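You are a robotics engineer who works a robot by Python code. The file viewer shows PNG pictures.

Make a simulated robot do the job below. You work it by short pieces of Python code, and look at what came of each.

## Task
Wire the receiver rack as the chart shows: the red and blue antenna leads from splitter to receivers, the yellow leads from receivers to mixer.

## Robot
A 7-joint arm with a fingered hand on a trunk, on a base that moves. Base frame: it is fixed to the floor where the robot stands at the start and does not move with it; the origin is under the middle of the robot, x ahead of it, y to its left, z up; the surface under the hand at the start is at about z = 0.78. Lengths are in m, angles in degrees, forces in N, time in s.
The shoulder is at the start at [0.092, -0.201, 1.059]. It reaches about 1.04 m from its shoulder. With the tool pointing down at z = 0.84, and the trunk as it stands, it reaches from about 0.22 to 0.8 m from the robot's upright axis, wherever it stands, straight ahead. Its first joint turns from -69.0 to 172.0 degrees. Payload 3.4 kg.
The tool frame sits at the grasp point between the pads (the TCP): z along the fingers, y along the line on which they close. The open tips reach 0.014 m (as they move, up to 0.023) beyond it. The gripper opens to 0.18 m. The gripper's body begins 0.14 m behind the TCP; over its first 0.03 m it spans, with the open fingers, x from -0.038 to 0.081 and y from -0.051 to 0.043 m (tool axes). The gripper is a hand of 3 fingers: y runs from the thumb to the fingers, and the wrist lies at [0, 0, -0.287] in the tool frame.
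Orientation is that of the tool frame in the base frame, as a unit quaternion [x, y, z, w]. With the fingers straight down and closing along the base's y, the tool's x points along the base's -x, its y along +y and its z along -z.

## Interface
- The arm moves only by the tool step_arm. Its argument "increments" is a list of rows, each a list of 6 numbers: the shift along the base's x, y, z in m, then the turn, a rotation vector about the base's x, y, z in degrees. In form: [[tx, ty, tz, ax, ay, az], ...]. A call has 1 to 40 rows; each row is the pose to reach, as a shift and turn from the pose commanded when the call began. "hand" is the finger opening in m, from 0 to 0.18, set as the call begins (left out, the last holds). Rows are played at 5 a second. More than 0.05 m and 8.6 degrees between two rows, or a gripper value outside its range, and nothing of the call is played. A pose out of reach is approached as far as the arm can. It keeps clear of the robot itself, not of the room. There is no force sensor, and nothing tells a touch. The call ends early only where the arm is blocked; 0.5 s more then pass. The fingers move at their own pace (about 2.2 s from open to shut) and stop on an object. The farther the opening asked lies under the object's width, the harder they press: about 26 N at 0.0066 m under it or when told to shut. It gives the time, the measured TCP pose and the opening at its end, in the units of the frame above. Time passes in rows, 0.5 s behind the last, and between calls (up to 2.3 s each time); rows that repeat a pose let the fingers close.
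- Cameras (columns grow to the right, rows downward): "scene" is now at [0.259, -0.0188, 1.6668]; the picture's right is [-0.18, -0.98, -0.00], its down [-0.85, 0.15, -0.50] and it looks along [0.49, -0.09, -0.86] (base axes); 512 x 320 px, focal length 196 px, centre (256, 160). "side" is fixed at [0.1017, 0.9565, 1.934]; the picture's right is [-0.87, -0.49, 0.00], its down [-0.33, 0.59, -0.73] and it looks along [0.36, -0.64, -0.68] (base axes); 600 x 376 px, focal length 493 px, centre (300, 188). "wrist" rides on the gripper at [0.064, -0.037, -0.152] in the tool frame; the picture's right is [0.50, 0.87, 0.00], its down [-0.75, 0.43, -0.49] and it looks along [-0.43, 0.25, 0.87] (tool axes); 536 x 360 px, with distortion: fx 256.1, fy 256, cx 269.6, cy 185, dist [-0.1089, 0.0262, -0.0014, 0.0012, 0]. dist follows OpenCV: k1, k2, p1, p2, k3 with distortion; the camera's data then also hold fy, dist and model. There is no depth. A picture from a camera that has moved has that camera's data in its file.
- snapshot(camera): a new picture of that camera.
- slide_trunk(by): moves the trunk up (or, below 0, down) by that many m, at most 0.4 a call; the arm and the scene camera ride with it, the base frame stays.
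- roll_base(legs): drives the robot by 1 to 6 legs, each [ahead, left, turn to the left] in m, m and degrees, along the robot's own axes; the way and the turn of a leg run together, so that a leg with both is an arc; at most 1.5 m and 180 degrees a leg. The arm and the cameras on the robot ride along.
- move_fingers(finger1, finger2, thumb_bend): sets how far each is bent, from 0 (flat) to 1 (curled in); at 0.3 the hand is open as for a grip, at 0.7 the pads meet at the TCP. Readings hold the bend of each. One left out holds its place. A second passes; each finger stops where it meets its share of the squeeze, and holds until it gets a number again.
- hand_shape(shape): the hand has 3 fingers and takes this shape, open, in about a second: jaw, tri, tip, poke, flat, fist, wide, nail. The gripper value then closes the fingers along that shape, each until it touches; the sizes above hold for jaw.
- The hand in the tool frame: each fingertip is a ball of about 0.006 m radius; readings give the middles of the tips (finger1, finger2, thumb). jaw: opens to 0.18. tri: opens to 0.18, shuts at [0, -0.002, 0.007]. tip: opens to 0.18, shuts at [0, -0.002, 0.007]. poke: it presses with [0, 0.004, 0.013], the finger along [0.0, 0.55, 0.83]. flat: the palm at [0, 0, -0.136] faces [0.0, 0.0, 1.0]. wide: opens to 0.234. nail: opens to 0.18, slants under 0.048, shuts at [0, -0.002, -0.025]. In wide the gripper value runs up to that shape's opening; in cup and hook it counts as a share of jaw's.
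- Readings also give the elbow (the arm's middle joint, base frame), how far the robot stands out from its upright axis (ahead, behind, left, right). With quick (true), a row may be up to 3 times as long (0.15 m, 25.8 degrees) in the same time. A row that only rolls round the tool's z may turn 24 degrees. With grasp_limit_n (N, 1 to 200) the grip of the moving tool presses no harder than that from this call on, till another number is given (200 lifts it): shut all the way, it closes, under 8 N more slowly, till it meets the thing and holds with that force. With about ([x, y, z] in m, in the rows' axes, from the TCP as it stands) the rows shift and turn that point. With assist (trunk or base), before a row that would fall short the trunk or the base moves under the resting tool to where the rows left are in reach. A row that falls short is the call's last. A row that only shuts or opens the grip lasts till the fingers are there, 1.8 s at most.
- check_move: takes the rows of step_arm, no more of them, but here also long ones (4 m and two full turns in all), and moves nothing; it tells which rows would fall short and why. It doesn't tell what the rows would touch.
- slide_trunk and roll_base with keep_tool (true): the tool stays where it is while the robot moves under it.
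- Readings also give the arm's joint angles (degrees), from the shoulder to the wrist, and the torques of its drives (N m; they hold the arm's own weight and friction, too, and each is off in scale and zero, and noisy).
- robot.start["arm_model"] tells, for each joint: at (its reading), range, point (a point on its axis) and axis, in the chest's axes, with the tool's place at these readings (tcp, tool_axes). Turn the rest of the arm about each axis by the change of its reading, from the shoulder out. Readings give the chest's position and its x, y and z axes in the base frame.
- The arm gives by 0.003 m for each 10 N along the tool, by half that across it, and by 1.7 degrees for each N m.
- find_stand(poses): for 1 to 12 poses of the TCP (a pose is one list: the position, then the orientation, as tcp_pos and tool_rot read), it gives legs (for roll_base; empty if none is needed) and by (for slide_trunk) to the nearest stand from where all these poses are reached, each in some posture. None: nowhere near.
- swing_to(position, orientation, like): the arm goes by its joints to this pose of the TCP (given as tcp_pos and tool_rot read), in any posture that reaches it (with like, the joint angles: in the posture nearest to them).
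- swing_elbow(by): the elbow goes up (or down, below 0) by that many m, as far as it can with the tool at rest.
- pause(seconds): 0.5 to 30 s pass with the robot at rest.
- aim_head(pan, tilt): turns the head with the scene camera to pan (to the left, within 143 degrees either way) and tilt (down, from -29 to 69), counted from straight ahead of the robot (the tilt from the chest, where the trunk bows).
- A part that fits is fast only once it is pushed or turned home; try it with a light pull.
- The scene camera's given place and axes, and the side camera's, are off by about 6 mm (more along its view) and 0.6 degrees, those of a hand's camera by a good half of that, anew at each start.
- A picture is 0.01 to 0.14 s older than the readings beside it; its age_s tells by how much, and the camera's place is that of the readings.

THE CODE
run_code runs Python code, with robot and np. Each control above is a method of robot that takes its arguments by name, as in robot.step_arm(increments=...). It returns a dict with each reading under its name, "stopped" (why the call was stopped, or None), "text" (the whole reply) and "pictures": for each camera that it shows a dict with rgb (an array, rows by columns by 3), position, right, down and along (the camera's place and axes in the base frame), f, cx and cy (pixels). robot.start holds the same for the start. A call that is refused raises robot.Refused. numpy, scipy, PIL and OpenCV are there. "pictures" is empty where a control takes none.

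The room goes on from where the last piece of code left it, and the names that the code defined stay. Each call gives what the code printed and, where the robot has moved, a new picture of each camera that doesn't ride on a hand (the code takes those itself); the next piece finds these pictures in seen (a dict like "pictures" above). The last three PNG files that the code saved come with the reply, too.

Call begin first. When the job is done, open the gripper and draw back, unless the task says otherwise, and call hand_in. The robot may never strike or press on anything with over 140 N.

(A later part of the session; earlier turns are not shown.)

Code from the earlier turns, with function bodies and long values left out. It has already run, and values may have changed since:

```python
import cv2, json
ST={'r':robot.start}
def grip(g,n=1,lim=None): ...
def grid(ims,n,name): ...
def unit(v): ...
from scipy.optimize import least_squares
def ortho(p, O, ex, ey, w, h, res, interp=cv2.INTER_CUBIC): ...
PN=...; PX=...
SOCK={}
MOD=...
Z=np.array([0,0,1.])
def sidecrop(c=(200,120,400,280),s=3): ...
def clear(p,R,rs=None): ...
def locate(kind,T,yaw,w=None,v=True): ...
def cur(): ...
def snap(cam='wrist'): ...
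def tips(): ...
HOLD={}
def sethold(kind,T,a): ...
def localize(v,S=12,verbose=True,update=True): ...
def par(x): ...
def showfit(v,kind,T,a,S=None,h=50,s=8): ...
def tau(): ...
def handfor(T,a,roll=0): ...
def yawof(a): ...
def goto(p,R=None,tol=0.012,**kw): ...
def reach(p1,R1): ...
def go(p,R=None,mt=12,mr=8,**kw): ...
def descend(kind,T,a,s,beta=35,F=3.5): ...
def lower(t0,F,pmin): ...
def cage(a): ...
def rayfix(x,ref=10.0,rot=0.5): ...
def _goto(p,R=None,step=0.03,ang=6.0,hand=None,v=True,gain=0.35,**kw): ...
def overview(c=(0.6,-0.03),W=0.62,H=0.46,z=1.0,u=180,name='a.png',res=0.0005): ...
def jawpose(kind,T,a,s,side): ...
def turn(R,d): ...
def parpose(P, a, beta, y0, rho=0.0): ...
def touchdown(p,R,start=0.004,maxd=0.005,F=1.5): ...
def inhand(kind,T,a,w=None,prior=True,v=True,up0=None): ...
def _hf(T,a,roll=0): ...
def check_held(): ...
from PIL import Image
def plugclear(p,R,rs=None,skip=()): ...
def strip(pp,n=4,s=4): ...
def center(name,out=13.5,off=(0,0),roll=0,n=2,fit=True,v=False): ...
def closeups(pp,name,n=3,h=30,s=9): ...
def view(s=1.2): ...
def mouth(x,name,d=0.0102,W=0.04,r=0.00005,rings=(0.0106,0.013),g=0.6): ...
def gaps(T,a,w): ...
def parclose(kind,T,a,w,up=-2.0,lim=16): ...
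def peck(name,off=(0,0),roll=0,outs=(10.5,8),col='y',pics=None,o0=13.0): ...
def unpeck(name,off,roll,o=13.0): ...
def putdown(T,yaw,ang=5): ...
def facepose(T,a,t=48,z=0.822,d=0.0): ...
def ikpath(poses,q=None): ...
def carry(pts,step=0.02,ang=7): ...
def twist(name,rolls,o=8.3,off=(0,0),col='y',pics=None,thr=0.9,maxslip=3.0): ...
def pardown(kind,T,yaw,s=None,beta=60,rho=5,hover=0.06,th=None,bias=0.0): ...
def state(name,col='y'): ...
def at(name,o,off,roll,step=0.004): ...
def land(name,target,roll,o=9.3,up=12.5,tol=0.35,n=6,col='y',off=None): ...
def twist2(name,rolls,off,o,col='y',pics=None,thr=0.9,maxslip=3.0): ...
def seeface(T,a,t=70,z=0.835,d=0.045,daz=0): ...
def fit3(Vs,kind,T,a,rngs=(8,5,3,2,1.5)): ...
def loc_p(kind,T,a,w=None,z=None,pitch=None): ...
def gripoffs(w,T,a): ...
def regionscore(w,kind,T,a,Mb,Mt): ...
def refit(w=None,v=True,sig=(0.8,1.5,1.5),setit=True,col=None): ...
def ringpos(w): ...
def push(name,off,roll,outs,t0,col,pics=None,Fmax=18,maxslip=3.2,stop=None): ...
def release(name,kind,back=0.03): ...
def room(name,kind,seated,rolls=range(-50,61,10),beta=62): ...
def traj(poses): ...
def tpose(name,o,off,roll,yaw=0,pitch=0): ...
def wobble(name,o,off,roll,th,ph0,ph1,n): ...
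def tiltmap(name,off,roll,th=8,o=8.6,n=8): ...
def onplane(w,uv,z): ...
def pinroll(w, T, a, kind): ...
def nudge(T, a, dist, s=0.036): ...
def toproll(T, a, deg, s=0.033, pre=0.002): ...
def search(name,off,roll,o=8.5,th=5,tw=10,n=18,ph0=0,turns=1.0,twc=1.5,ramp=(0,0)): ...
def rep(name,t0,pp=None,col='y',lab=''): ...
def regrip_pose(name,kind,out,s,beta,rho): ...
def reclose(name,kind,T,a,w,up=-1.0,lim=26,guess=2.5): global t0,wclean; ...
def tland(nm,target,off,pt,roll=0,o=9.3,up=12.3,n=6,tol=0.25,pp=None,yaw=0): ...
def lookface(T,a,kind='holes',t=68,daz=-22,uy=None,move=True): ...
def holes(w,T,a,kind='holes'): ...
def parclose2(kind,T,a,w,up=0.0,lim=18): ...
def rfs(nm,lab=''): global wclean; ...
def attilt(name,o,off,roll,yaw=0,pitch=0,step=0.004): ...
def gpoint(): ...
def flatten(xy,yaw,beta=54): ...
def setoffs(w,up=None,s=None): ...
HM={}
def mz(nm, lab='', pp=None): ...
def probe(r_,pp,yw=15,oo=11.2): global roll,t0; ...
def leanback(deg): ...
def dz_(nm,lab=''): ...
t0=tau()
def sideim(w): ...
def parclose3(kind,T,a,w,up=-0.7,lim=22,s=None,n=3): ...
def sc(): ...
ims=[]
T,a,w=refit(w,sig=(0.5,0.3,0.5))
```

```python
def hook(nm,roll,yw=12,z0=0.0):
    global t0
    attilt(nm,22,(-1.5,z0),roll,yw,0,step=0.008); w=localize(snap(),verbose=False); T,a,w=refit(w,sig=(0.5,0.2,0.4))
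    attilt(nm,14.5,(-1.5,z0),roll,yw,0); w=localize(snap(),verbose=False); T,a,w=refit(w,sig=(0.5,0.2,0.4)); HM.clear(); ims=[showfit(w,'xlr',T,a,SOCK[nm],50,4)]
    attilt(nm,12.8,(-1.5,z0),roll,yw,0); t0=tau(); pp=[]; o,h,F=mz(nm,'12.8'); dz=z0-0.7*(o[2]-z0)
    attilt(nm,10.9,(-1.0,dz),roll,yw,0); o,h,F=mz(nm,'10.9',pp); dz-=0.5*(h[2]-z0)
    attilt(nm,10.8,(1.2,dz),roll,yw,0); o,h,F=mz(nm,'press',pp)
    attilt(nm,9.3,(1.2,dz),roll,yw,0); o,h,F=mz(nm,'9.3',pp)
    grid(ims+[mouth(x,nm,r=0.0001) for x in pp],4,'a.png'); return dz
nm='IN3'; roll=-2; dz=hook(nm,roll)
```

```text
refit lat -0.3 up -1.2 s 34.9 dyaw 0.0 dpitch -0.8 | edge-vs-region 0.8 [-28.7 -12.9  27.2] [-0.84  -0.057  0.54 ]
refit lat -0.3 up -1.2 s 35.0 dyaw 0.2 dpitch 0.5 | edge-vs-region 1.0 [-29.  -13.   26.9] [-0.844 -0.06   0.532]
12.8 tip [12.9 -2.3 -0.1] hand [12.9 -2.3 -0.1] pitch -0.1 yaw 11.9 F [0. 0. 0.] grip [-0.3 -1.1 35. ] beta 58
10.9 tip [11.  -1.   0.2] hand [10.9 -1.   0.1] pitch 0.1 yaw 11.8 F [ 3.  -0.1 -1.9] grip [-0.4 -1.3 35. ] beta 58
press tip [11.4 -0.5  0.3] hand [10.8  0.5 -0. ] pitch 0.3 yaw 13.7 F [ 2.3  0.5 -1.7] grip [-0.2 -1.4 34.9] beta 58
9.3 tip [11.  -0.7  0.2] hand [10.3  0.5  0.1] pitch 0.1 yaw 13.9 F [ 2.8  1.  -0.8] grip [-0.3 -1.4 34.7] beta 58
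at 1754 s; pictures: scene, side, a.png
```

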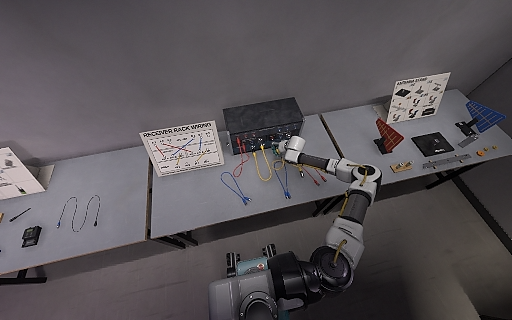

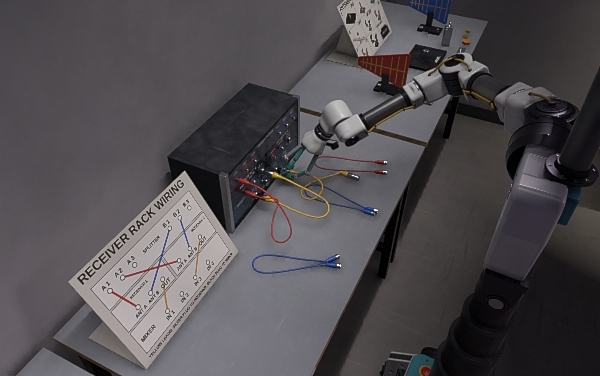

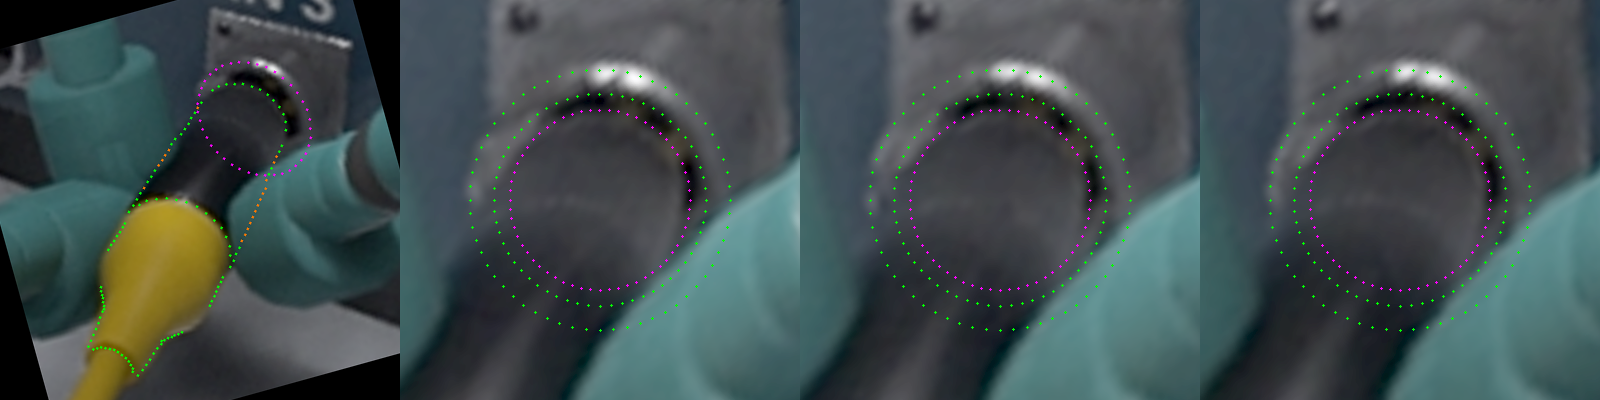

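```python
def straighten(nm,roll,dz,steps=((8,8.8,1.0),(4,8.3,0.8),(0,8,0.6))):
    pp=[]
    for y_,oo,dx in steps:
        attilt(nm,oo,(dx,dz),roll,y_,0); o,h,F=mz(nm,'yaw %d'%y_,pp)
        if F[0]>7.5: break
    grid([mouth(x,nm,r=0.0001) for x in pp],4,'a.png'); return o,h,F
o,h,F=straighten(nm,roll,dz)
```

```text
yaw 8 tip [10.6 -0.7  0.3] hand [9.8 0.6 0.4] pitch -0.4 yaw 10.2 F [ 2.9  0.6 -0.1] grip [-0.1 -1.2 34.7] beta 57
yaw 4 tip [10.5 -0.6  0.3] hand [9.6 0.9 0.4] pitch -0.2 yaw 6.4 F [3.1 0.7 0.6] grip [-0.  -1.3 34.5] beta 58
yaw 0 tip [10.1 -0.5  0.2] hand [9.3 0.7 0.3] pitch -0.0 yaw 1.6 F [ 4.   0.4 -0.6] grip [-0.  -1.3 34.5] beta 58
at 1757 s; pictures: scene, side, a.png
```

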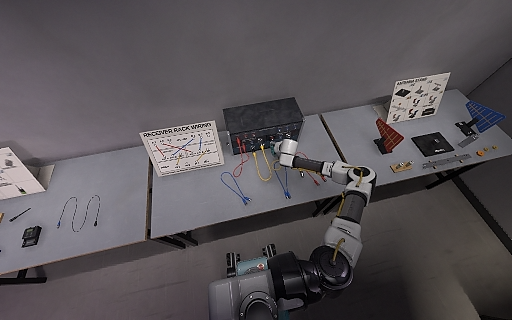

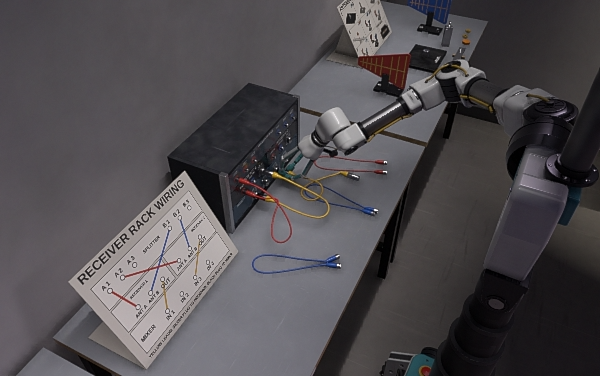

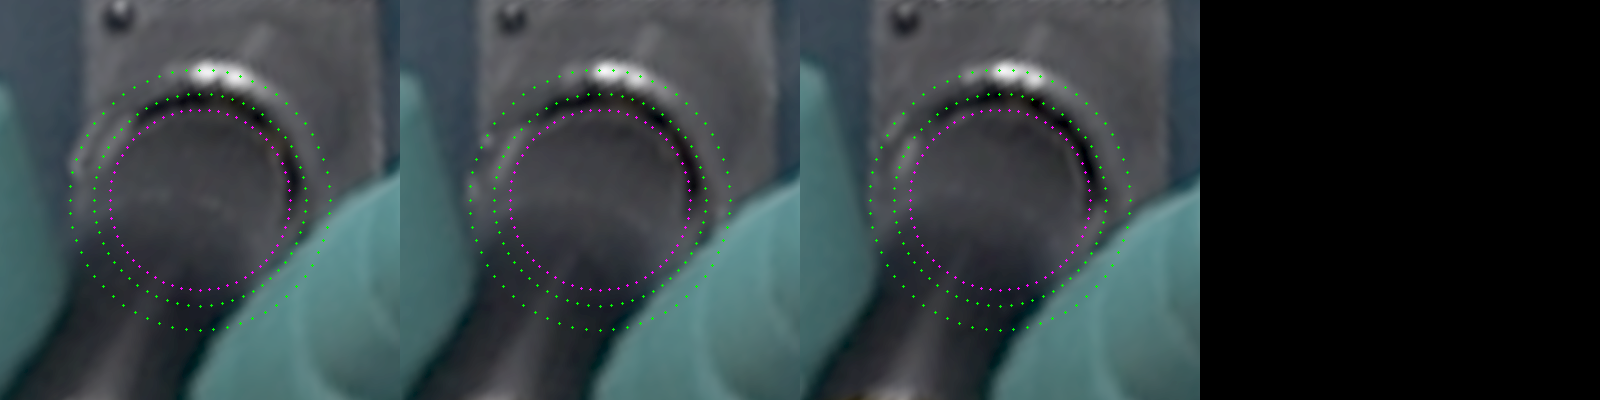

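```python
def rimfit(w,name,angs=None,Rin=None,d=0.0102,v=True):
    r_=0.00005; im=ortho(w,SOCK[name]-PN*d,PX,-Z,0.036,0.036,r_).astype(np.float32); tm=(im[...,1]-im[...,0])>14; g=cv2.GaussianBlur(im.mean(2),(0,0),3); n=g.shape[0]
    angs=np.arange(-180,180,6) if angs is None else angs; rr=np.arange(8.8,12,0.05); P=[]
    for t in np.radians(angs):
        xs=((n-1)/2+rr*20*np.sin(t)).astype(np.float32); ys=((n-1)/2-rr*20*np.cos(t)).astype(np.float32); pr=cv2.remap(g,xs[None],ys[None],cv2.INTER_LINEAR)[0]
        if tm[ys.astype(int),xs.astype(int)].any(): continue
        gr=np.gradient(np.log(pr+8)); i=gr.argmax()
        if 3<i<len(rr)-4 and gr[i]>0.006: P.append((rr[i]*np.sin(t),rr[i]*np.cos(t)))
    P=np.array(P); f=lambda x: np.hypot(*(P-x[:2]).T)-(Rin or x[2]); s=least_squares(f,[0,0,10.4],loss='cauchy',f_scale=0.15)
    if v: print(name,'rim centre right %.2f up %.2f R %.2f n %d'%(*s.x,len(P)))
    return s.x
attilt(nm,14,(0,0),roll,0,0); ims=[]
for o_,y_ in (((-1,-12),0),((-1,-12),12)):
    attilt(nm,30,o_,roll,y_,0,step=0.008); w=localize(snap()); w=localize(snap(),update=False,S=20); rimfit(w,nm); rimfit(w,nm,Rin=10.4); ims.append(mouth(w,nm,r=0.0001)); rimfit(w,'R2O'); ims.append(mouth(w,'R2O',r=0.0001))
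grid(ims,4,'a.png')
```

```text
labels 10 dp [ 0.7 -0.6  0.6] dr [ 0.24 -0.01 -0.11] rms 0.05
labels 10 dp [ 0. -0. -0.] dr [ 0.   -0.02  0.01] rms 0.04
IN3 rim centre right -0.25 up 0.35 R 10.19 n 57
IN3 rim centre right -0.16 up 0.58 R 10.40 n 57
R2O rim centre right -0.04 up -0.01 R 10.26 n 59
labels 12 dp [ 0.2  1.3 -0.3] dr [0.07 0.06 0.06] rms 0.04
labels 12 dp [ 0.  0. -0.] dr [-0.   -0.    0.01] rms 0.04
IN3 rim centre right -0.52 up 0.21 R 10.30 n 58
IN3 rim centre right -0.53 up 0.16 R 10.40 n 58
R2O rim centre right -0.20 up -0.07 R 10.34 n 58
at 1760 s; pictures: scene, side, a.png
```

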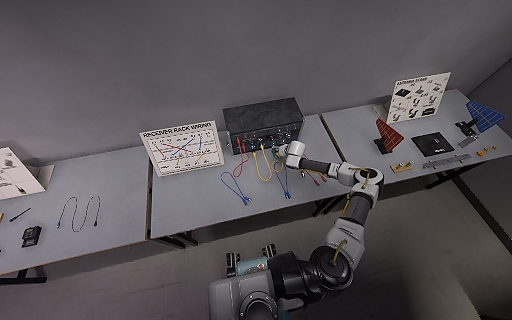

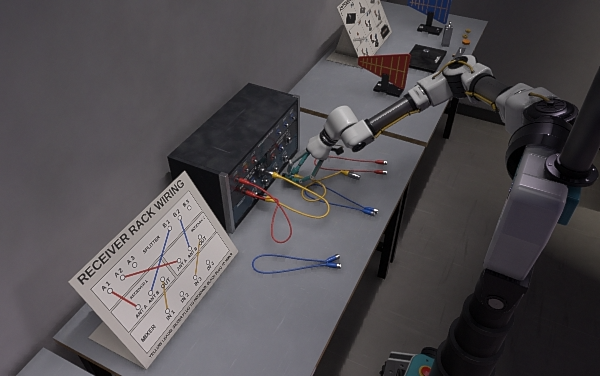

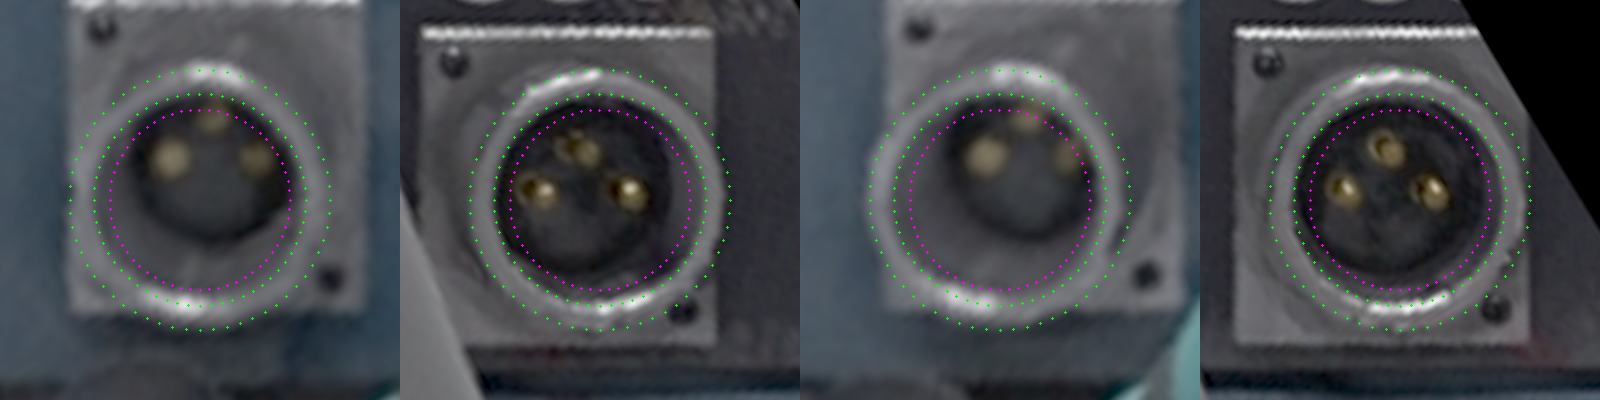

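```python
SOCK['IN3']=SOCK['IN3']-PX*0.0004+Z*0.0004; SOCK['R2O']=SOCK['R2O']-PX*0.0001
dz=hook(nm,roll,z0=0.1)
```

```text
refit lat -0.2 up -1.3 s 34.8 dyaw -0.9 dpitch -1.8 | edge-vs-region 0.8 [-28.  -12.5  27.7] [-0.827 -0.047  0.56 ]
refit lat -0.2 up -1.3 s 34.8 dyaw -0.1 dpitch -0.6 | edge-vs-region 0.2 [-27.7 -12.5  28. ] [-0.821 -0.047  0.569]
12.8 tip [13.7 -1.7 -0.5] hand [13.6 -1.7 -0.4] pitch -0.2 yaw 12.1 F [0. 0. 0.] grip [-0.2 -1.3 34.7] beta 55
10.9 tip [12.2 -1.2 -0.1] hand [12.  -1.2  0.1] pitch -0.3 yaw 12.1 F [ 0.6 -0.4 -0.6] grip [-0.1 -1.3 34.7] beta 55
press tip [11.4 -0.2  0. ] hand [11.2  0.3  0.1] pitch -0.2 yaw 12.8 F [-1.1  0.5  1.1] grip [-0.2 -1.3 34.7] beta 55
9.3 tip [11.3 -0.3 -0. ] hand [10.9  0.4  0.1] pitch -0.2 yaw 13.1 F [ 3.4  0.3 -1.4] grip [-0.3 -1.4 34.7] beta 55
at 1764 s; pictures: scene, side, a.png
```

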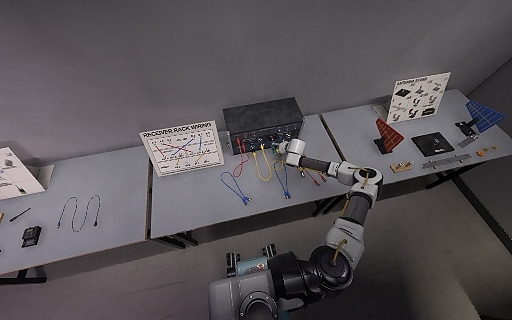

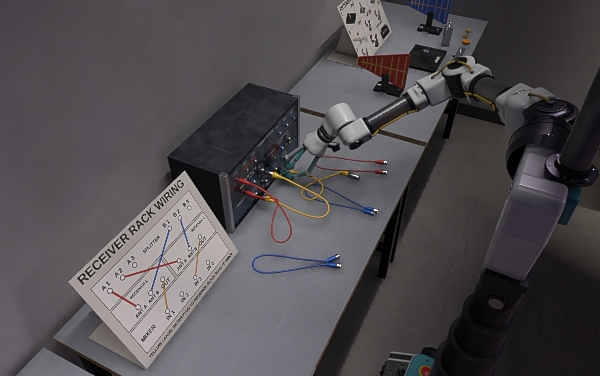

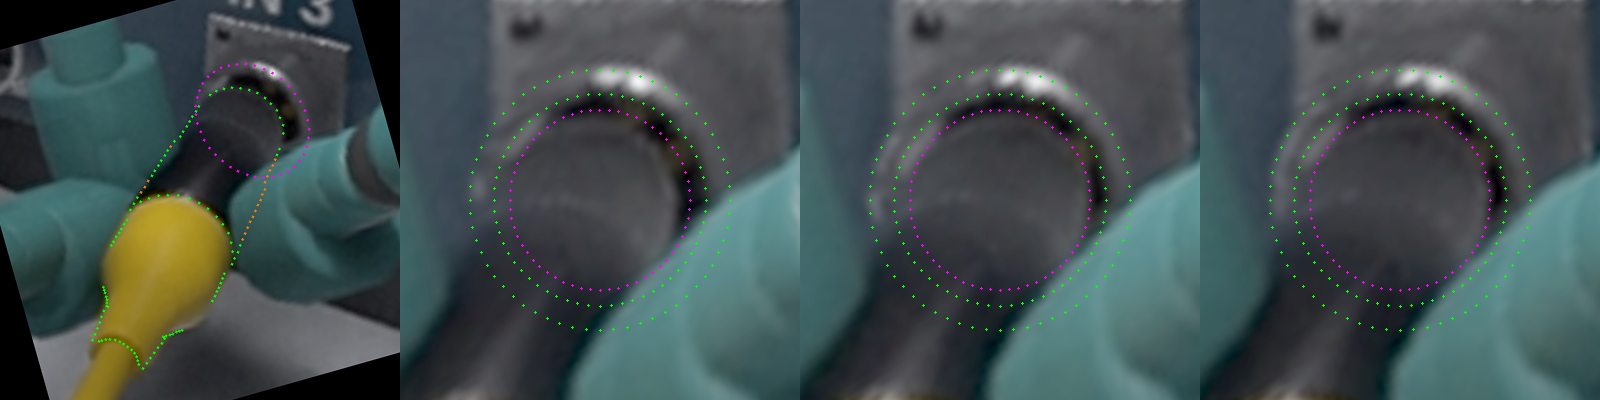

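```python
pp=[]
for r_ in (-8,-14,-2,5,11):
    attilt(nm,9.3,(1.2,dz),r_,11,0); o,h,F=mz(nm,'roll %d'%r_,pp); roll=r_
    if o[0]<10.0: break
grid([mouth(x,nm,r=0.000125) for x in pp],5,'a.png'); print(tips())
```

```text
roll -8 tip [11.2 -0.3 -0.4] hand [10.6  0.9  0.3] pitch -1.1 yaw 12.5 F [ 4.4  1.1 -1.9] grip [-0.2 -1.2 34.7] beta 54
roll -14 tip [11.2 -0.1 -0.8] hand [10.5  0.7  0.5] pitch -2.1 yaw 12.0 F [1.5 1.6 0.6] grip [-0.2 -1.2 34.6] beta 53
roll -2 tip [11.4 -0.1  0.2] hand [10.6  0.7 -0.1] pitch 0.7 yaw 11.9 F [ 4.8  0.1 -1.9] grip [-0.2 -1.3 34.4] beta 56
roll 5 tip [11.2 -0.4  0.2] hand [10.2  1.   0.2] pitch -0.0 yaw 12.8 F [ 4.   0.5 -1.2] grip [-0.3 -1.3 34.3] beta 55
roll 11 tip [11.3 -0.4  0.2] hand [10.3  0.9 -0.3] pitch 1.1 yaw 13.0 F [ 4.8  0.4 -1.9] grip [-0.3 -1.6 34.3] beta 56
[[2.8, 0.5, 7.8], [-3.2, 1.5, 6.5], [0.5, -22.9, 6.6]]
at 1769 s; pictures: scene, side, a.png
```

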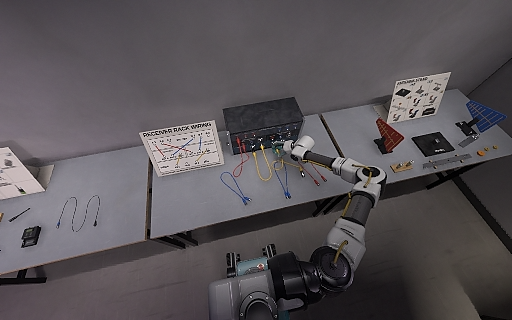

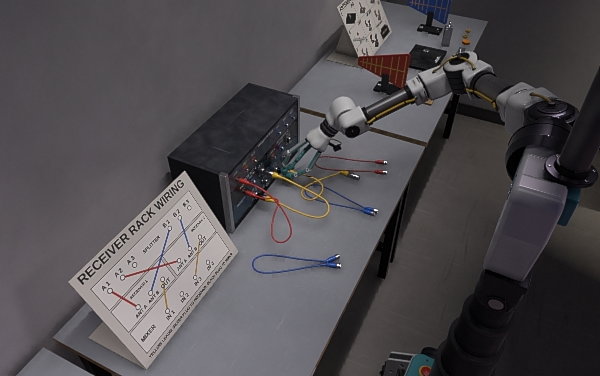

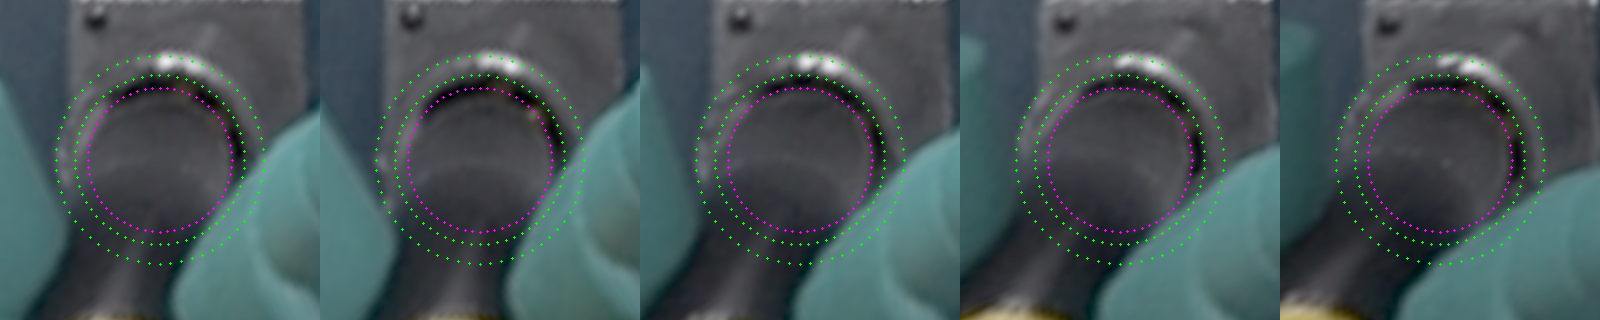

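```python
pp=[]; off=np.array([0.4,dz]); inn=False
for r_ in (11,5,-1,-7,-13,-19):
    attilt(nm,8.7,off,r_,1,0); o,h,F=mz(nm,'roll %d'%r_,pp); roll=r_; off=off-0.5*(o[1:]-[0,0])
    if o[0]<9.2: inn=True; break
grid([mouth(x,nm,r=0.00015) for x in pp],6,'a.png'); print(tips(),off,inn)
```

```text
roll 11 tip [10.4 -0.3 -0.5] hand [ 9.6  0.3 -0.2] pitch -0.4 yaw 2.1 F [ 1.5 -0.2 -0.6] grip [-0.  -1.6 34.2] beta 55
roll 5 tip [10.3 -0.9 -1.1] hand [9.4 0.1 0.5] pitch -2.5 yaw 2.6 F [ 0.9 -0.1 -0.1] grip [-0.1 -1.6 34.2] beta 53
roll -1 tip [10.6 -1.2 -1.7] hand [9.6 0.5 0.4] pitch -3.3 yaw 3.7 F [-0.5  1.1  1.2] grip [-0.2 -1.6 34.2] beta 52
roll -7 tip [10.6 -0.7 -1.1] hand [9.4 1.3 1.4] pitch -4.0 yaw 4.0 F [-0.6  1.9  1.4] grip [-0.2 -1.4 34.1] beta 51
roll -13 tip [10.5 -0.  -0.7] hand [9.  1.4 2.2] pitch -4.5 yaw 2.9 F [-0.4  1.7  1.7] grip [-0.2 -1.4 33.9] beta 51
roll -19 tip [10.6 -0.1 -0.7] hand [9.1 1.5 2.5] pitch -5.2 yaw 3.7 F [-0.8  2.3  2.3] grip [-0.  -1.2 33.9] beta 51
[[3.8, 0.9, 8.3], [-2.7, 1.9, 7.3], [0.5, -22.9, 6.6]] [2.0211 3.4684] False
at 1774 s; pictures: scene, side, a.png
```

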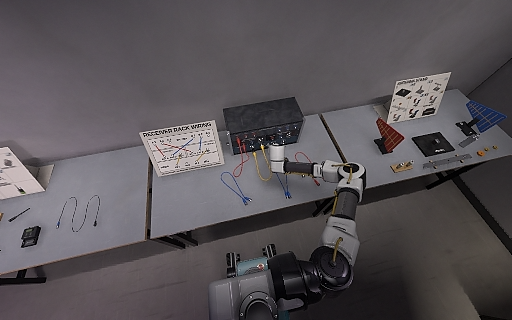

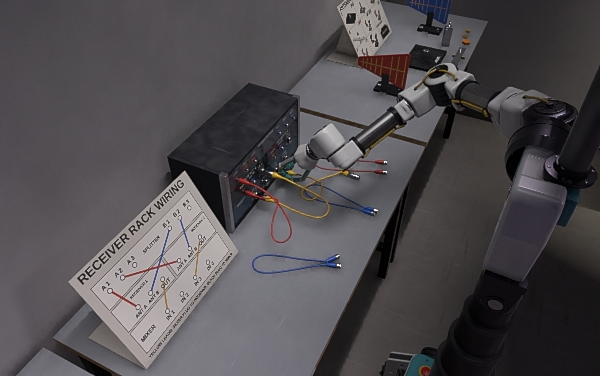

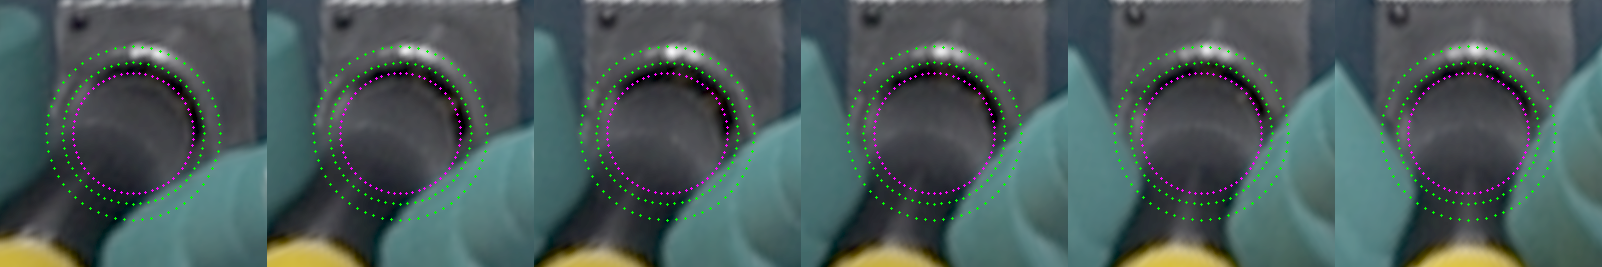

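```python
attilt(nm,13.5,(0,0.5),roll,1,0); roll=-2
attilt(nm,14.5,(-1.0,0.5),roll,12,0); w=localize(snap(),verbose=False); T,a,w=refit(w,sig=(0.5,0.2,0.4)); T,a,w=refit(w,sig=(0.5,0.2,0.4)); HM.clear()
def peck(nm,roll,x,z,yw=12,pp=None,bias=np.zeros(2)):
    global t0
    off=np.array([x-0.5,z])+bias
    attilt(nm,13.2,off,roll,yw,0); attilt(nm,12.4,off,roll,yw,0); t0=tau(); o,h,F=mz(nm,'  free'); off=off-0.6*(o[1:]-[x-0.5,z])
    attilt(nm,10.6,off+[0.3,0],roll,yw,0)
    attilt(nm,9.0,off+[1.2,0],roll,yw,0); o,h,F=mz(nm,'x %.1f z %.1f roll %d'%(x,z,roll),pp); return o,h,F,off
pp=[]
for z in (0.7,1.3):
    o,h,F,off=peck(nm,roll,-0.3,z,pp=pp)
    if o[0]<10.1: break
grid([mouth(x,nm,r=0.0001) for x in pp],4,'a.png')
```

```text
refit lat -0.1 up -1.5 s 34.4 dyaw -1.2 dpitch -3.5 | edge-vs-region 2.5 [-25.7 -11.9  29.5] [-0.785 -0.031  0.619]
refit lat -0.1 up -1.6 s 34.2 dyaw 0.0 dpitch -0.2 | edge-vs-region 0.5 [-25.5 -11.9  29.5] [-0.783 -0.032  0.622]
  free tip [13.6 -0.2  0.3] hand [13.6 -0.3  0.7] pitch -0.6 yaw 11.8 F [0. 0. 0.] grip [-0.  -1.6 34.2] beta 51
x -0.3 z 0.7 roll -2 tip [11.2 -0.4  0.3] hand [10.8  0.2  0.2] pitch 0.5 yaw 13.1 F [ 4.4  0.7 -1. ] grip [-0.1 -1.4 33.9] beta 52
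  free tip [13.7 -0.3  0.5] hand [13.6 -0.6  1.2] pitch -1.0 yaw 11.7 F [0. 0. 0.] grip [-0.  -1.5 34.1] beta 51
x -0.3 z 1.3 roll -2 tip [10.6 -0.6  0.2] hand [10.  -0.   1.5] pitch -1.9 yaw 13.1 F [3.  1.1 0.6] grip [-0.3 -1.4 33.9] beta 50
at 1781 s; pictures: scene, side, a.png
```

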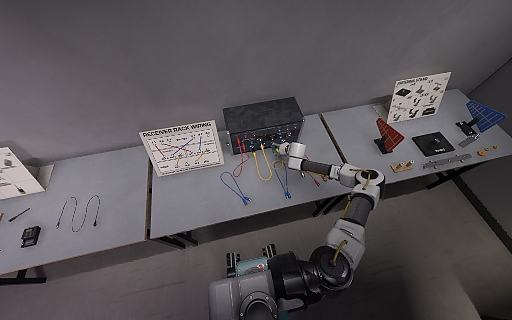

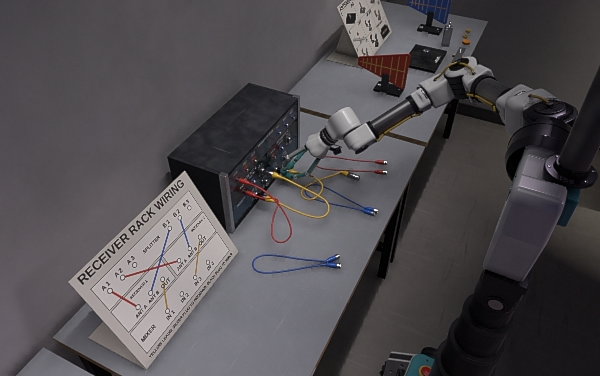

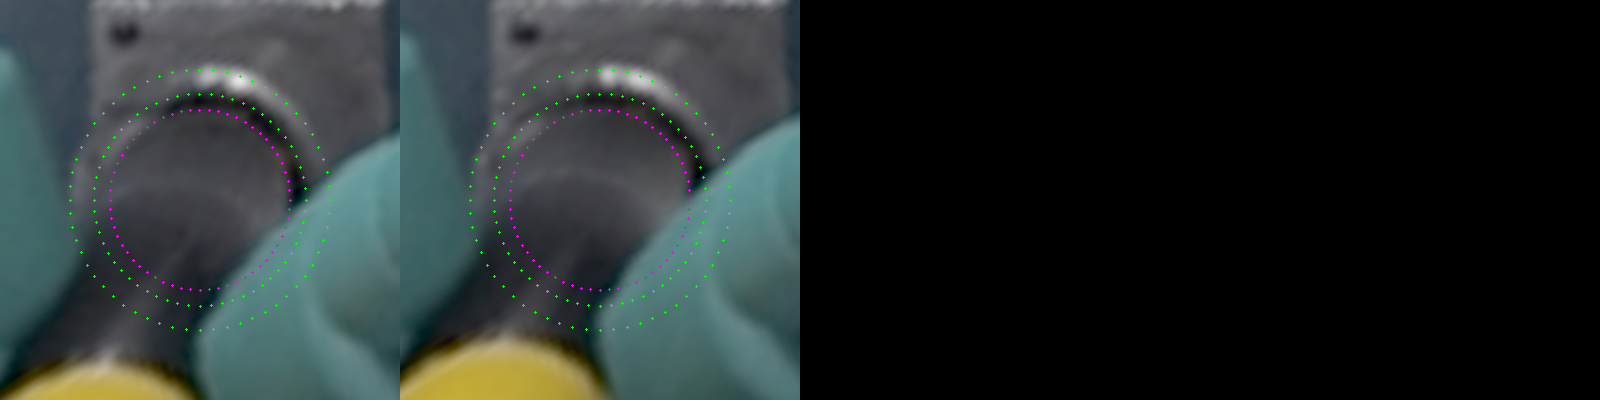

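```python
print(off); o,h,F=straighten(nm,roll,off[1],steps=((9,8.3,off[0]+1.4),(5,8.0,off[0]+1.2),(1,7.8,off[0]+1.0)))
```

```text
[-1.0714  1.7576]
yaw 9 tip [9.8 0.2 2.1] hand [9.7 0.9 1.5] pitch 1.0 yaw 10.2 F [-1.4  1.9  5.1] grip [-0.1 -1.2 34.4] beta 52
yaw 5 tip [ 9.6 -0.5  2.3] hand [9.6 1.3 1.6] pitch 1.2 yaw 7.8 F [-0.8  1.   5.1] grip [-0.2 -1.1 34.6] beta 52
yaw 1 tip [ 9.6 -0.1  2.4] hand [9.9 0.5 1.1] pitch 1.8 yaw 2.0 F [0.2 0.5 3.9] grip [-0.  -1.  34.7] beta 53
at 1784 s; pictures: scene, side, a.png
```

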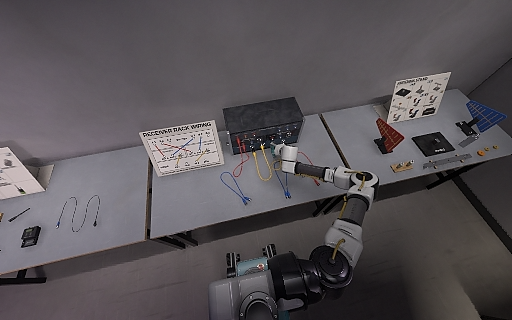

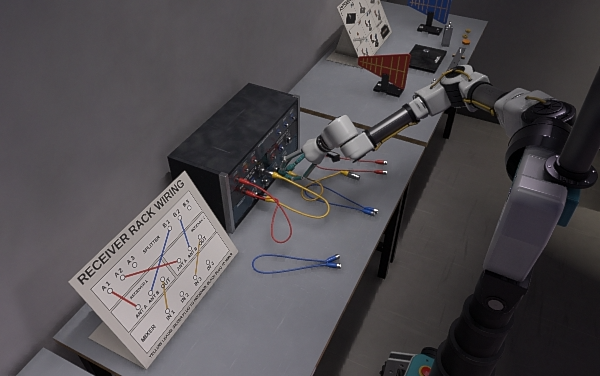

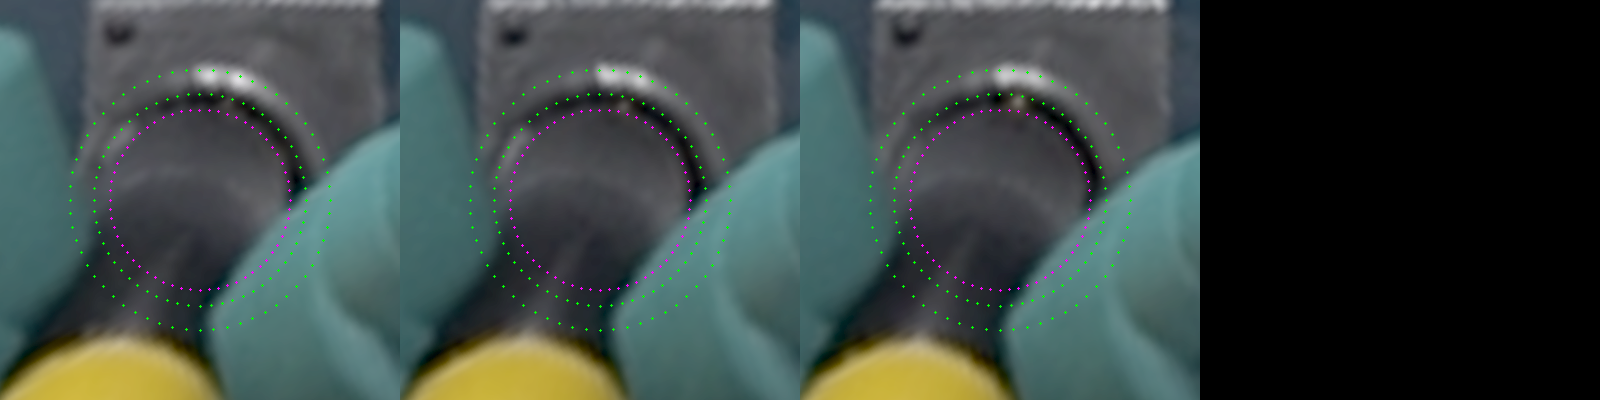

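```python
def hook2(nm,roll,yw=15,z0=0.2,x0=-1.6):
    global t0
    attilt(nm,15,(x0,z0+0.5),roll,yw,0); HM.clear(); w=localize(snap(),verbose=False); T,a,w=refit(w,sig=(0.5,0.2,0.4)); T,a,w=refit(w,sig=(0.5,0.2,0.4),v=False); ims=[showfit(w,'xlr',T,a,SOCK[nm],50,4)]
    off=np.array([x0,z0]); attilt(nm,13.0,off,roll,yw,0); t0=tau(); pp=[]; o,h,F=mz(nm,'free'); off=off-0.7*(o[1:]-[x0,z0]); oo=10.6+(13-o[0])*0.7
    for i in range(4):
        attilt(nm,oo,off,roll,yw,0); o,h,F=mz(nm,'in %.1f'%oo)
        if h[0]<10.75: break
        oo-=max(0.5,(h[0]-10.5)*0.7)
    pp.append(localize(snap(),update=False,verbose=False,S=20))
    oo2=min(10.4,oo+0.6)
    attilt(nm,oo2,off+[3.4,0],roll,yw,0); o,h,F=mz(nm,'press %.1f'%oo2,pp)
    attilt(nm,oo2-1.6,off+[3.2,0],roll,yw,0); o,h,F=mz(nm,'feed',pp)
    grid(ims+[mouth(x,nm,r=0.0001) for x in pp],4,'a.png'); return off,oo2-1.6
attilt(nm,13.5,(0,1.2),roll,1,0)
off,oo=hook2(nm,roll); print(off,oo)
```

```text
refit lat -0.2 up -1.4 s 33.7 dyaw -0.8 dpitch -1.7 | edge-vs-region 2.0 [-24.4 -11.6  30.2] [-0.764 -0.021  0.645]
free tip [13.  -2.3 -0.6] hand [13.  -2.4 -0.3] pitch -0.4 yaw 14.9 F [0. 0. 0.] grip [-0.2 -1.5 33.6] beta 49
in 10.6 tip [11.  -2.1 -0.2] hand [11.  -2.2 -0.1] pitch -0.2 yaw 15.1 F [-0.9 -0.1  1.1] grip [-0.2 -1.5 33.6] beta 50
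in 10.1 tip [10.8 -1.9 -0.1] hand [10.7 -1.8  0. ] pitch -0.1 yaw 15.3 F [ 3.  -0.5 -1.3] grip [-0.2 -1.5 33.6] beta 50
press 10.4 tip [10.6 -0.7  0.3] hand [10.2  0.4  0.4] pitch 0.1 yaw 16.9 F [ 2.3  1.2 -1.1] grip [-0.4 -1.4 33.8] beta 50
feed tip [10.4 -0.7  0.3] hand [9.8 0.7 0.3] pitch 0.3 yaw 17.4 F [ 5.2  0.8 -2.3] grip [-0.2 -1.7 33.7] beta 50
[-1.1343  0.734 ] 8.8
at 1791 s; pictures: scene, side, a.png
```

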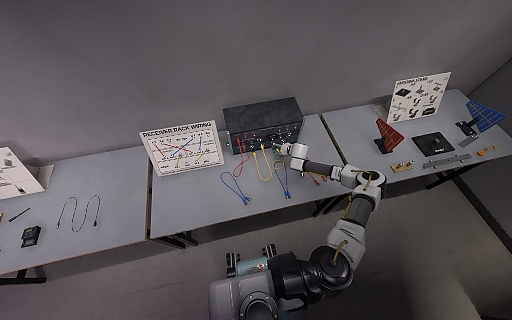

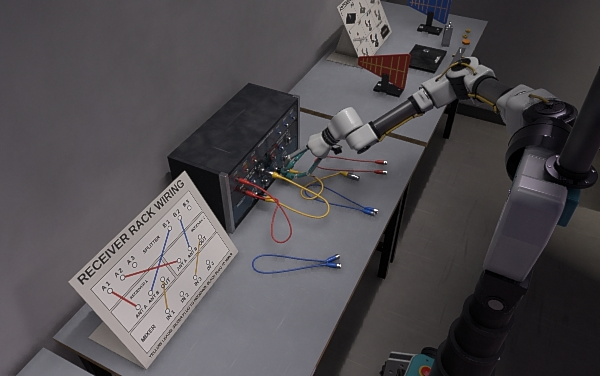

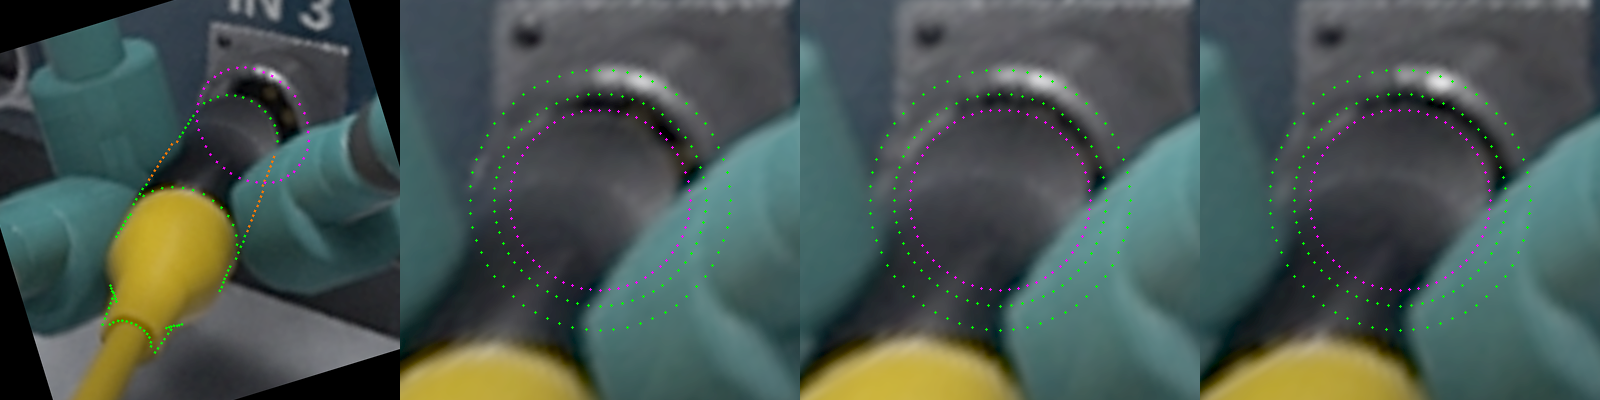

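```python
o,h,F=straighten(nm,roll,off[1],steps=((11,9.2,off[0]+3.4),(7,8.8,off[0]+3.4),(3,8.5,off[0]+3.2),(-1,8.3,off[0]+3.0)))
```

```text
yaw 11 tip [10.5 -0.6  0.3] hand [9.8 1.  0.7] pitch -0.2 yaw 13.8 F [0.  1.2 1.7] grip [-0.1 -1.7 33.6] beta 49
yaw 7 tip [10.4 -0.5  0.3] hand [9.6 1.8 0.6] pitch -0.0 yaw 11.1 F [0.4 1.5 1.5] grip [ 0.2 -2.  33.6] beta 50
yaw 3 tip [10.5 -0.5  0.4] hand [9.9 1.5 0.6] pitch 0.3 yaw 6.5 F [-1.6  1.1  3.4] grip [ 0.2 -2.  33.6] beta 50
yaw -1 tip [10.5 -0.5  0.4] hand [10.   1.5  0.3] pitch 0.7 yaw 2.4 F [-1.5  0.8  2.7] grip [ 0.  -1.8 33.8] beta 50
at 1794 s; pictures: scene, side, a.png
```

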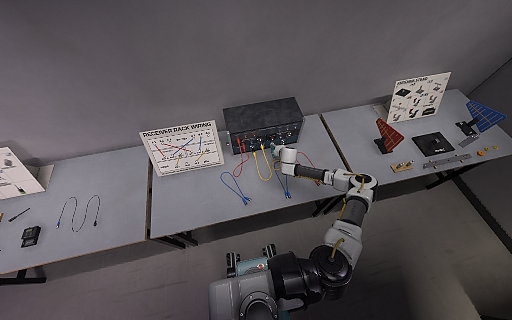

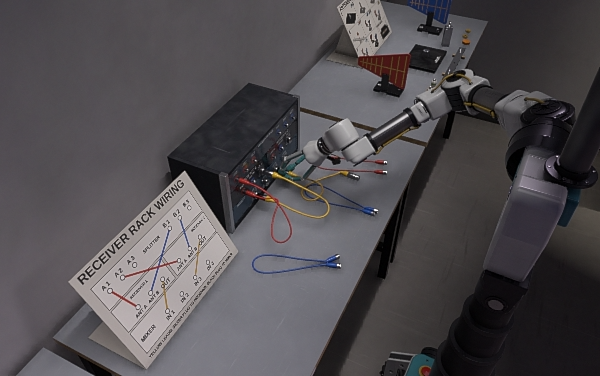

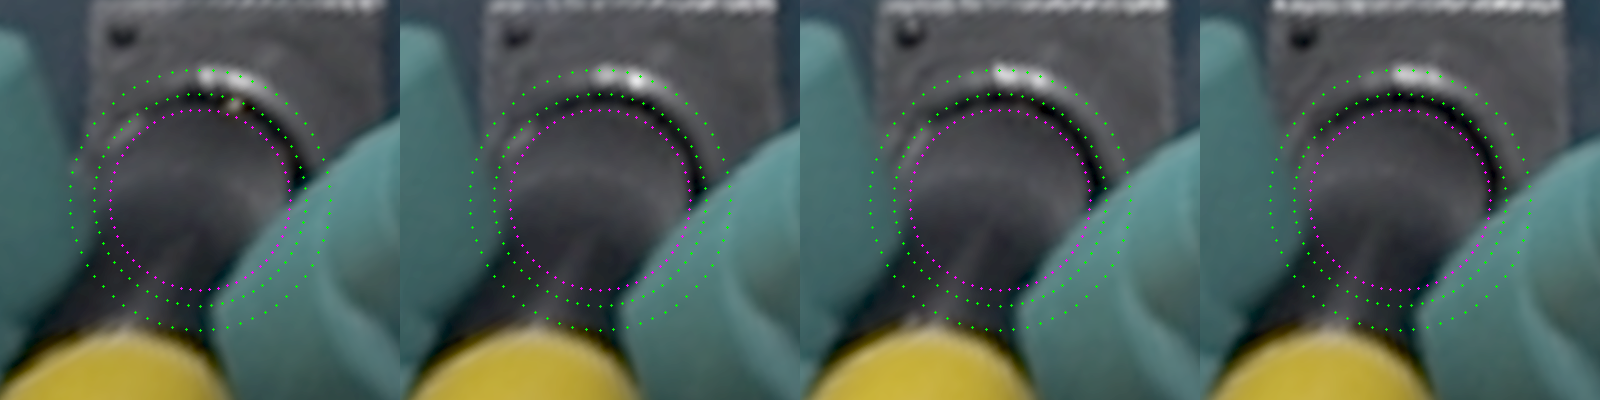

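```python
pp=[]
for pt_ in (-4,-8,0,4):
    p,R=tpose(nm,8.3,(off[0]+2.0,off[1]),roll,0,pt_); c=clear(p,R)['table'][0]
    if c<6: break
    attilt(nm,8.3,(off[0]+2.0,off[1]),roll,0,pt_); o,h,F=mz(nm,'pitch %d'%pt_,pp)
    if h[0]<8.9: break
grid([mouth(x,nm,r=0.0001) for x in pp],4,'a.png')
```

```text
pitch -4 tip [10.7 -0.5  0.6] hand [10.1  1.  -0.8] pitch -0.8 yaw 2.5 F [ 3.3 -0.2  1.4] grip [ 0.2 -1.8 33.6] beta 53
pitch -8 tip [10.8 -0.2 -0. ] hand [ 9.8  1.8 -0.4] pitch -6.6 yaw 3.8 F [ 3.1 -0.5  1.8] grip [ 0.4 -1.9 33.3] beta 51
pitch 0 tip [10.4 -0.2 -0.4] hand [9.4 0.7 0.8] pitch -1.4 yaw 1.6 F [-0.2 -0.3  2.6] grip [-0.4 -2.6 33.6] beta 48
pitch 4 tip [10.5 -0.2 -0.6] hand [9.7 0.5 0.8] pitch 2.2 yaw 0.9 F [-0.1  0.2  2.3] grip [-0.5 -2.5 33.7] beta 48
at 1797 s; pictures: scene, side, a.png
```

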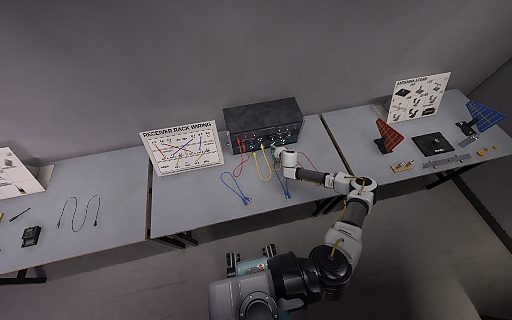

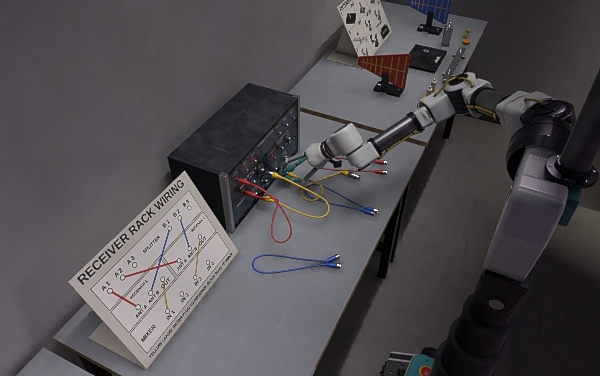

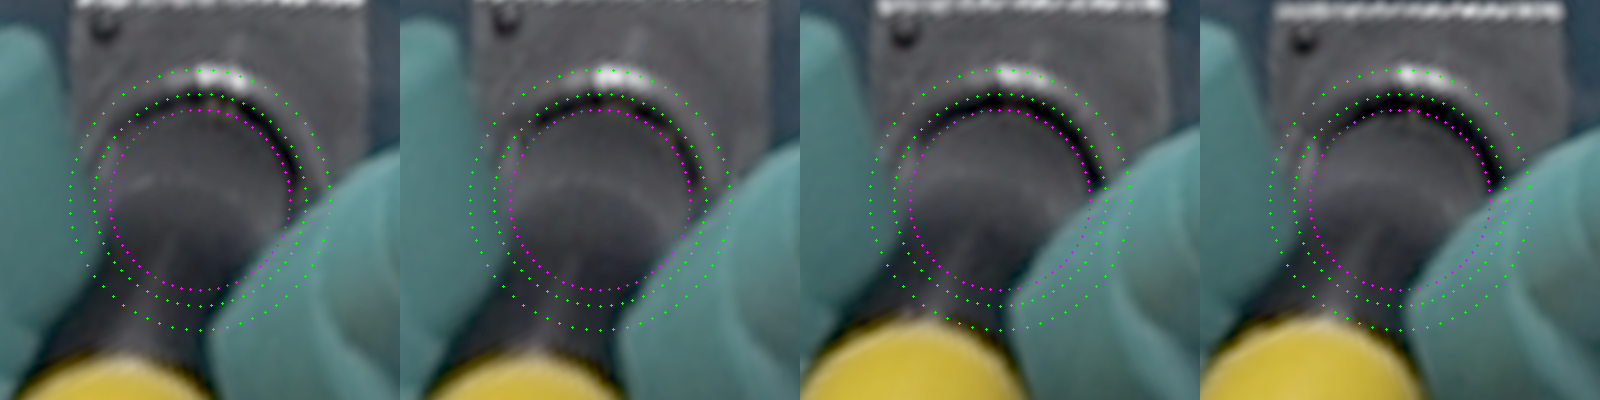

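```python
attilt(nm,13.5,(0,0.5),roll,0,0); data=[]
def probe(r_,pp,yw=15,oo=11.2,z0=0.1):
    global roll,t0
    attilt(nm,14,(-2.0,z0),roll,yw,0); roll=r_
    attilt(nm,14,(-2.0,z0),roll,yw,0); w=localize(snap(),verbose=False); HM.clear(); T,a,w=refit(w,sig=(0.5,0.2,0.4),v=False)
    off=np.array([-1.8,z0]); attilt(nm,oo+0.3,off,roll,yw,0); t0=tau(); o,h,F=mz(nm,'   free'); off[1]-=0.7*(o[2]-z0); o2=oo-0.6*(o[0]-oo-0.3)
    attilt(nm,o2,off+[3.4,0],roll,yw,0); o,h,F=mz(nm,'roll %d press'%roll,pp)
    th=np.radians(yawof(pp[-1]['R'].apply(HM['a']))-yawof(PN)); Re=o[1]+9/np.cos(th)-(o[0]-10.2)*np.tan(th); data.append((roll,round(Re,2),round(o[2],1),round(o[0],1))); print('      R_eff %.2f'%Re)
    attilt(nm,oo+0.3,(-2.2,z0),roll,yw,0)
pp=[]
for r_ in (-16,-4,8,20): probe(r_,pp)
grid([mouth(x,nm,r=0.0001) for x in pp],4,'a.png'); print(data)
```

```text
free tip [11.3 -1.2  0.4] hand [11.1 -1.3  0.7] pitch -0.3 yaw 14.7 F [0. 0. 0.] grip [-0.4 -2.5 33.5] beta 48
roll -16 press tip [11.3 -0.1  0.4] hand [10.9  0.9  0.1] pitch 0.8 yaw 16.6 F [ 5.   1.  -3.4] grip [-0.5 -2.7 33.6] beta 49
      R_eff 8.91
   free tip [11.5 -1.5  0.1] hand [11.4 -1.9  0.2] pitch -0.1 yaw 14.8 F [0. 0. 0.] grip [-0.2 -3.  33.1] beta 48
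roll -4 press tip [11.5 -0.1  0.5] hand [11.   1.   0.5] pitch 0.1 yaw 17.1 F [-1.4  2.3  0.8] grip [-0.2 -2.7 33.4] beta 48
      R_eff 8.86
   free tip [11.8 -1.7  0. ] hand [11.7 -1.8  0.1] pitch 0.1 yaw 15.1 F [0. 0. 0.] grip [-0.2 -3.  33. ] beta 47
roll 8 press tip [11.9 -0.4  0.6] hand [11.4  0.7 -0.1] pitch 1.4 yaw 17.3 F [-1.4  3.   0.2] grip [-0.  -2.8 33.1] beta 48
      R_eff 8.46
   free tip [13.3 -3.2 -3.3] hand [12.2 -2.4 -0.1] pitch -4.9 yaw 17.2 F [0. 0. 0.] grip [ 0.3 -3.  32.3] beta 39
roll 20 press tip [11.6  2.8 -2.8] hand [10.8  1.   2.1] pitch -7.4 yaw 13.2 F [-1.2  0.9  1.3] grip [ 0.7 -3.1 32.3] beta 39
      R_eff 11.72
[(-16, np.float64(8.91), np.float64(0.4), np.float64(11.3)), (-4, np.float64(8.86), np.float64(0.5), np.float64(11.5)), (8, np.float64(8.46), np.float64(0.6), np.float64(11.9)), (20, np.float64(11.72), np.float64(-2.8), np.float64(11.6))]
at 1819 s; pictures: scene, side, a.png
```

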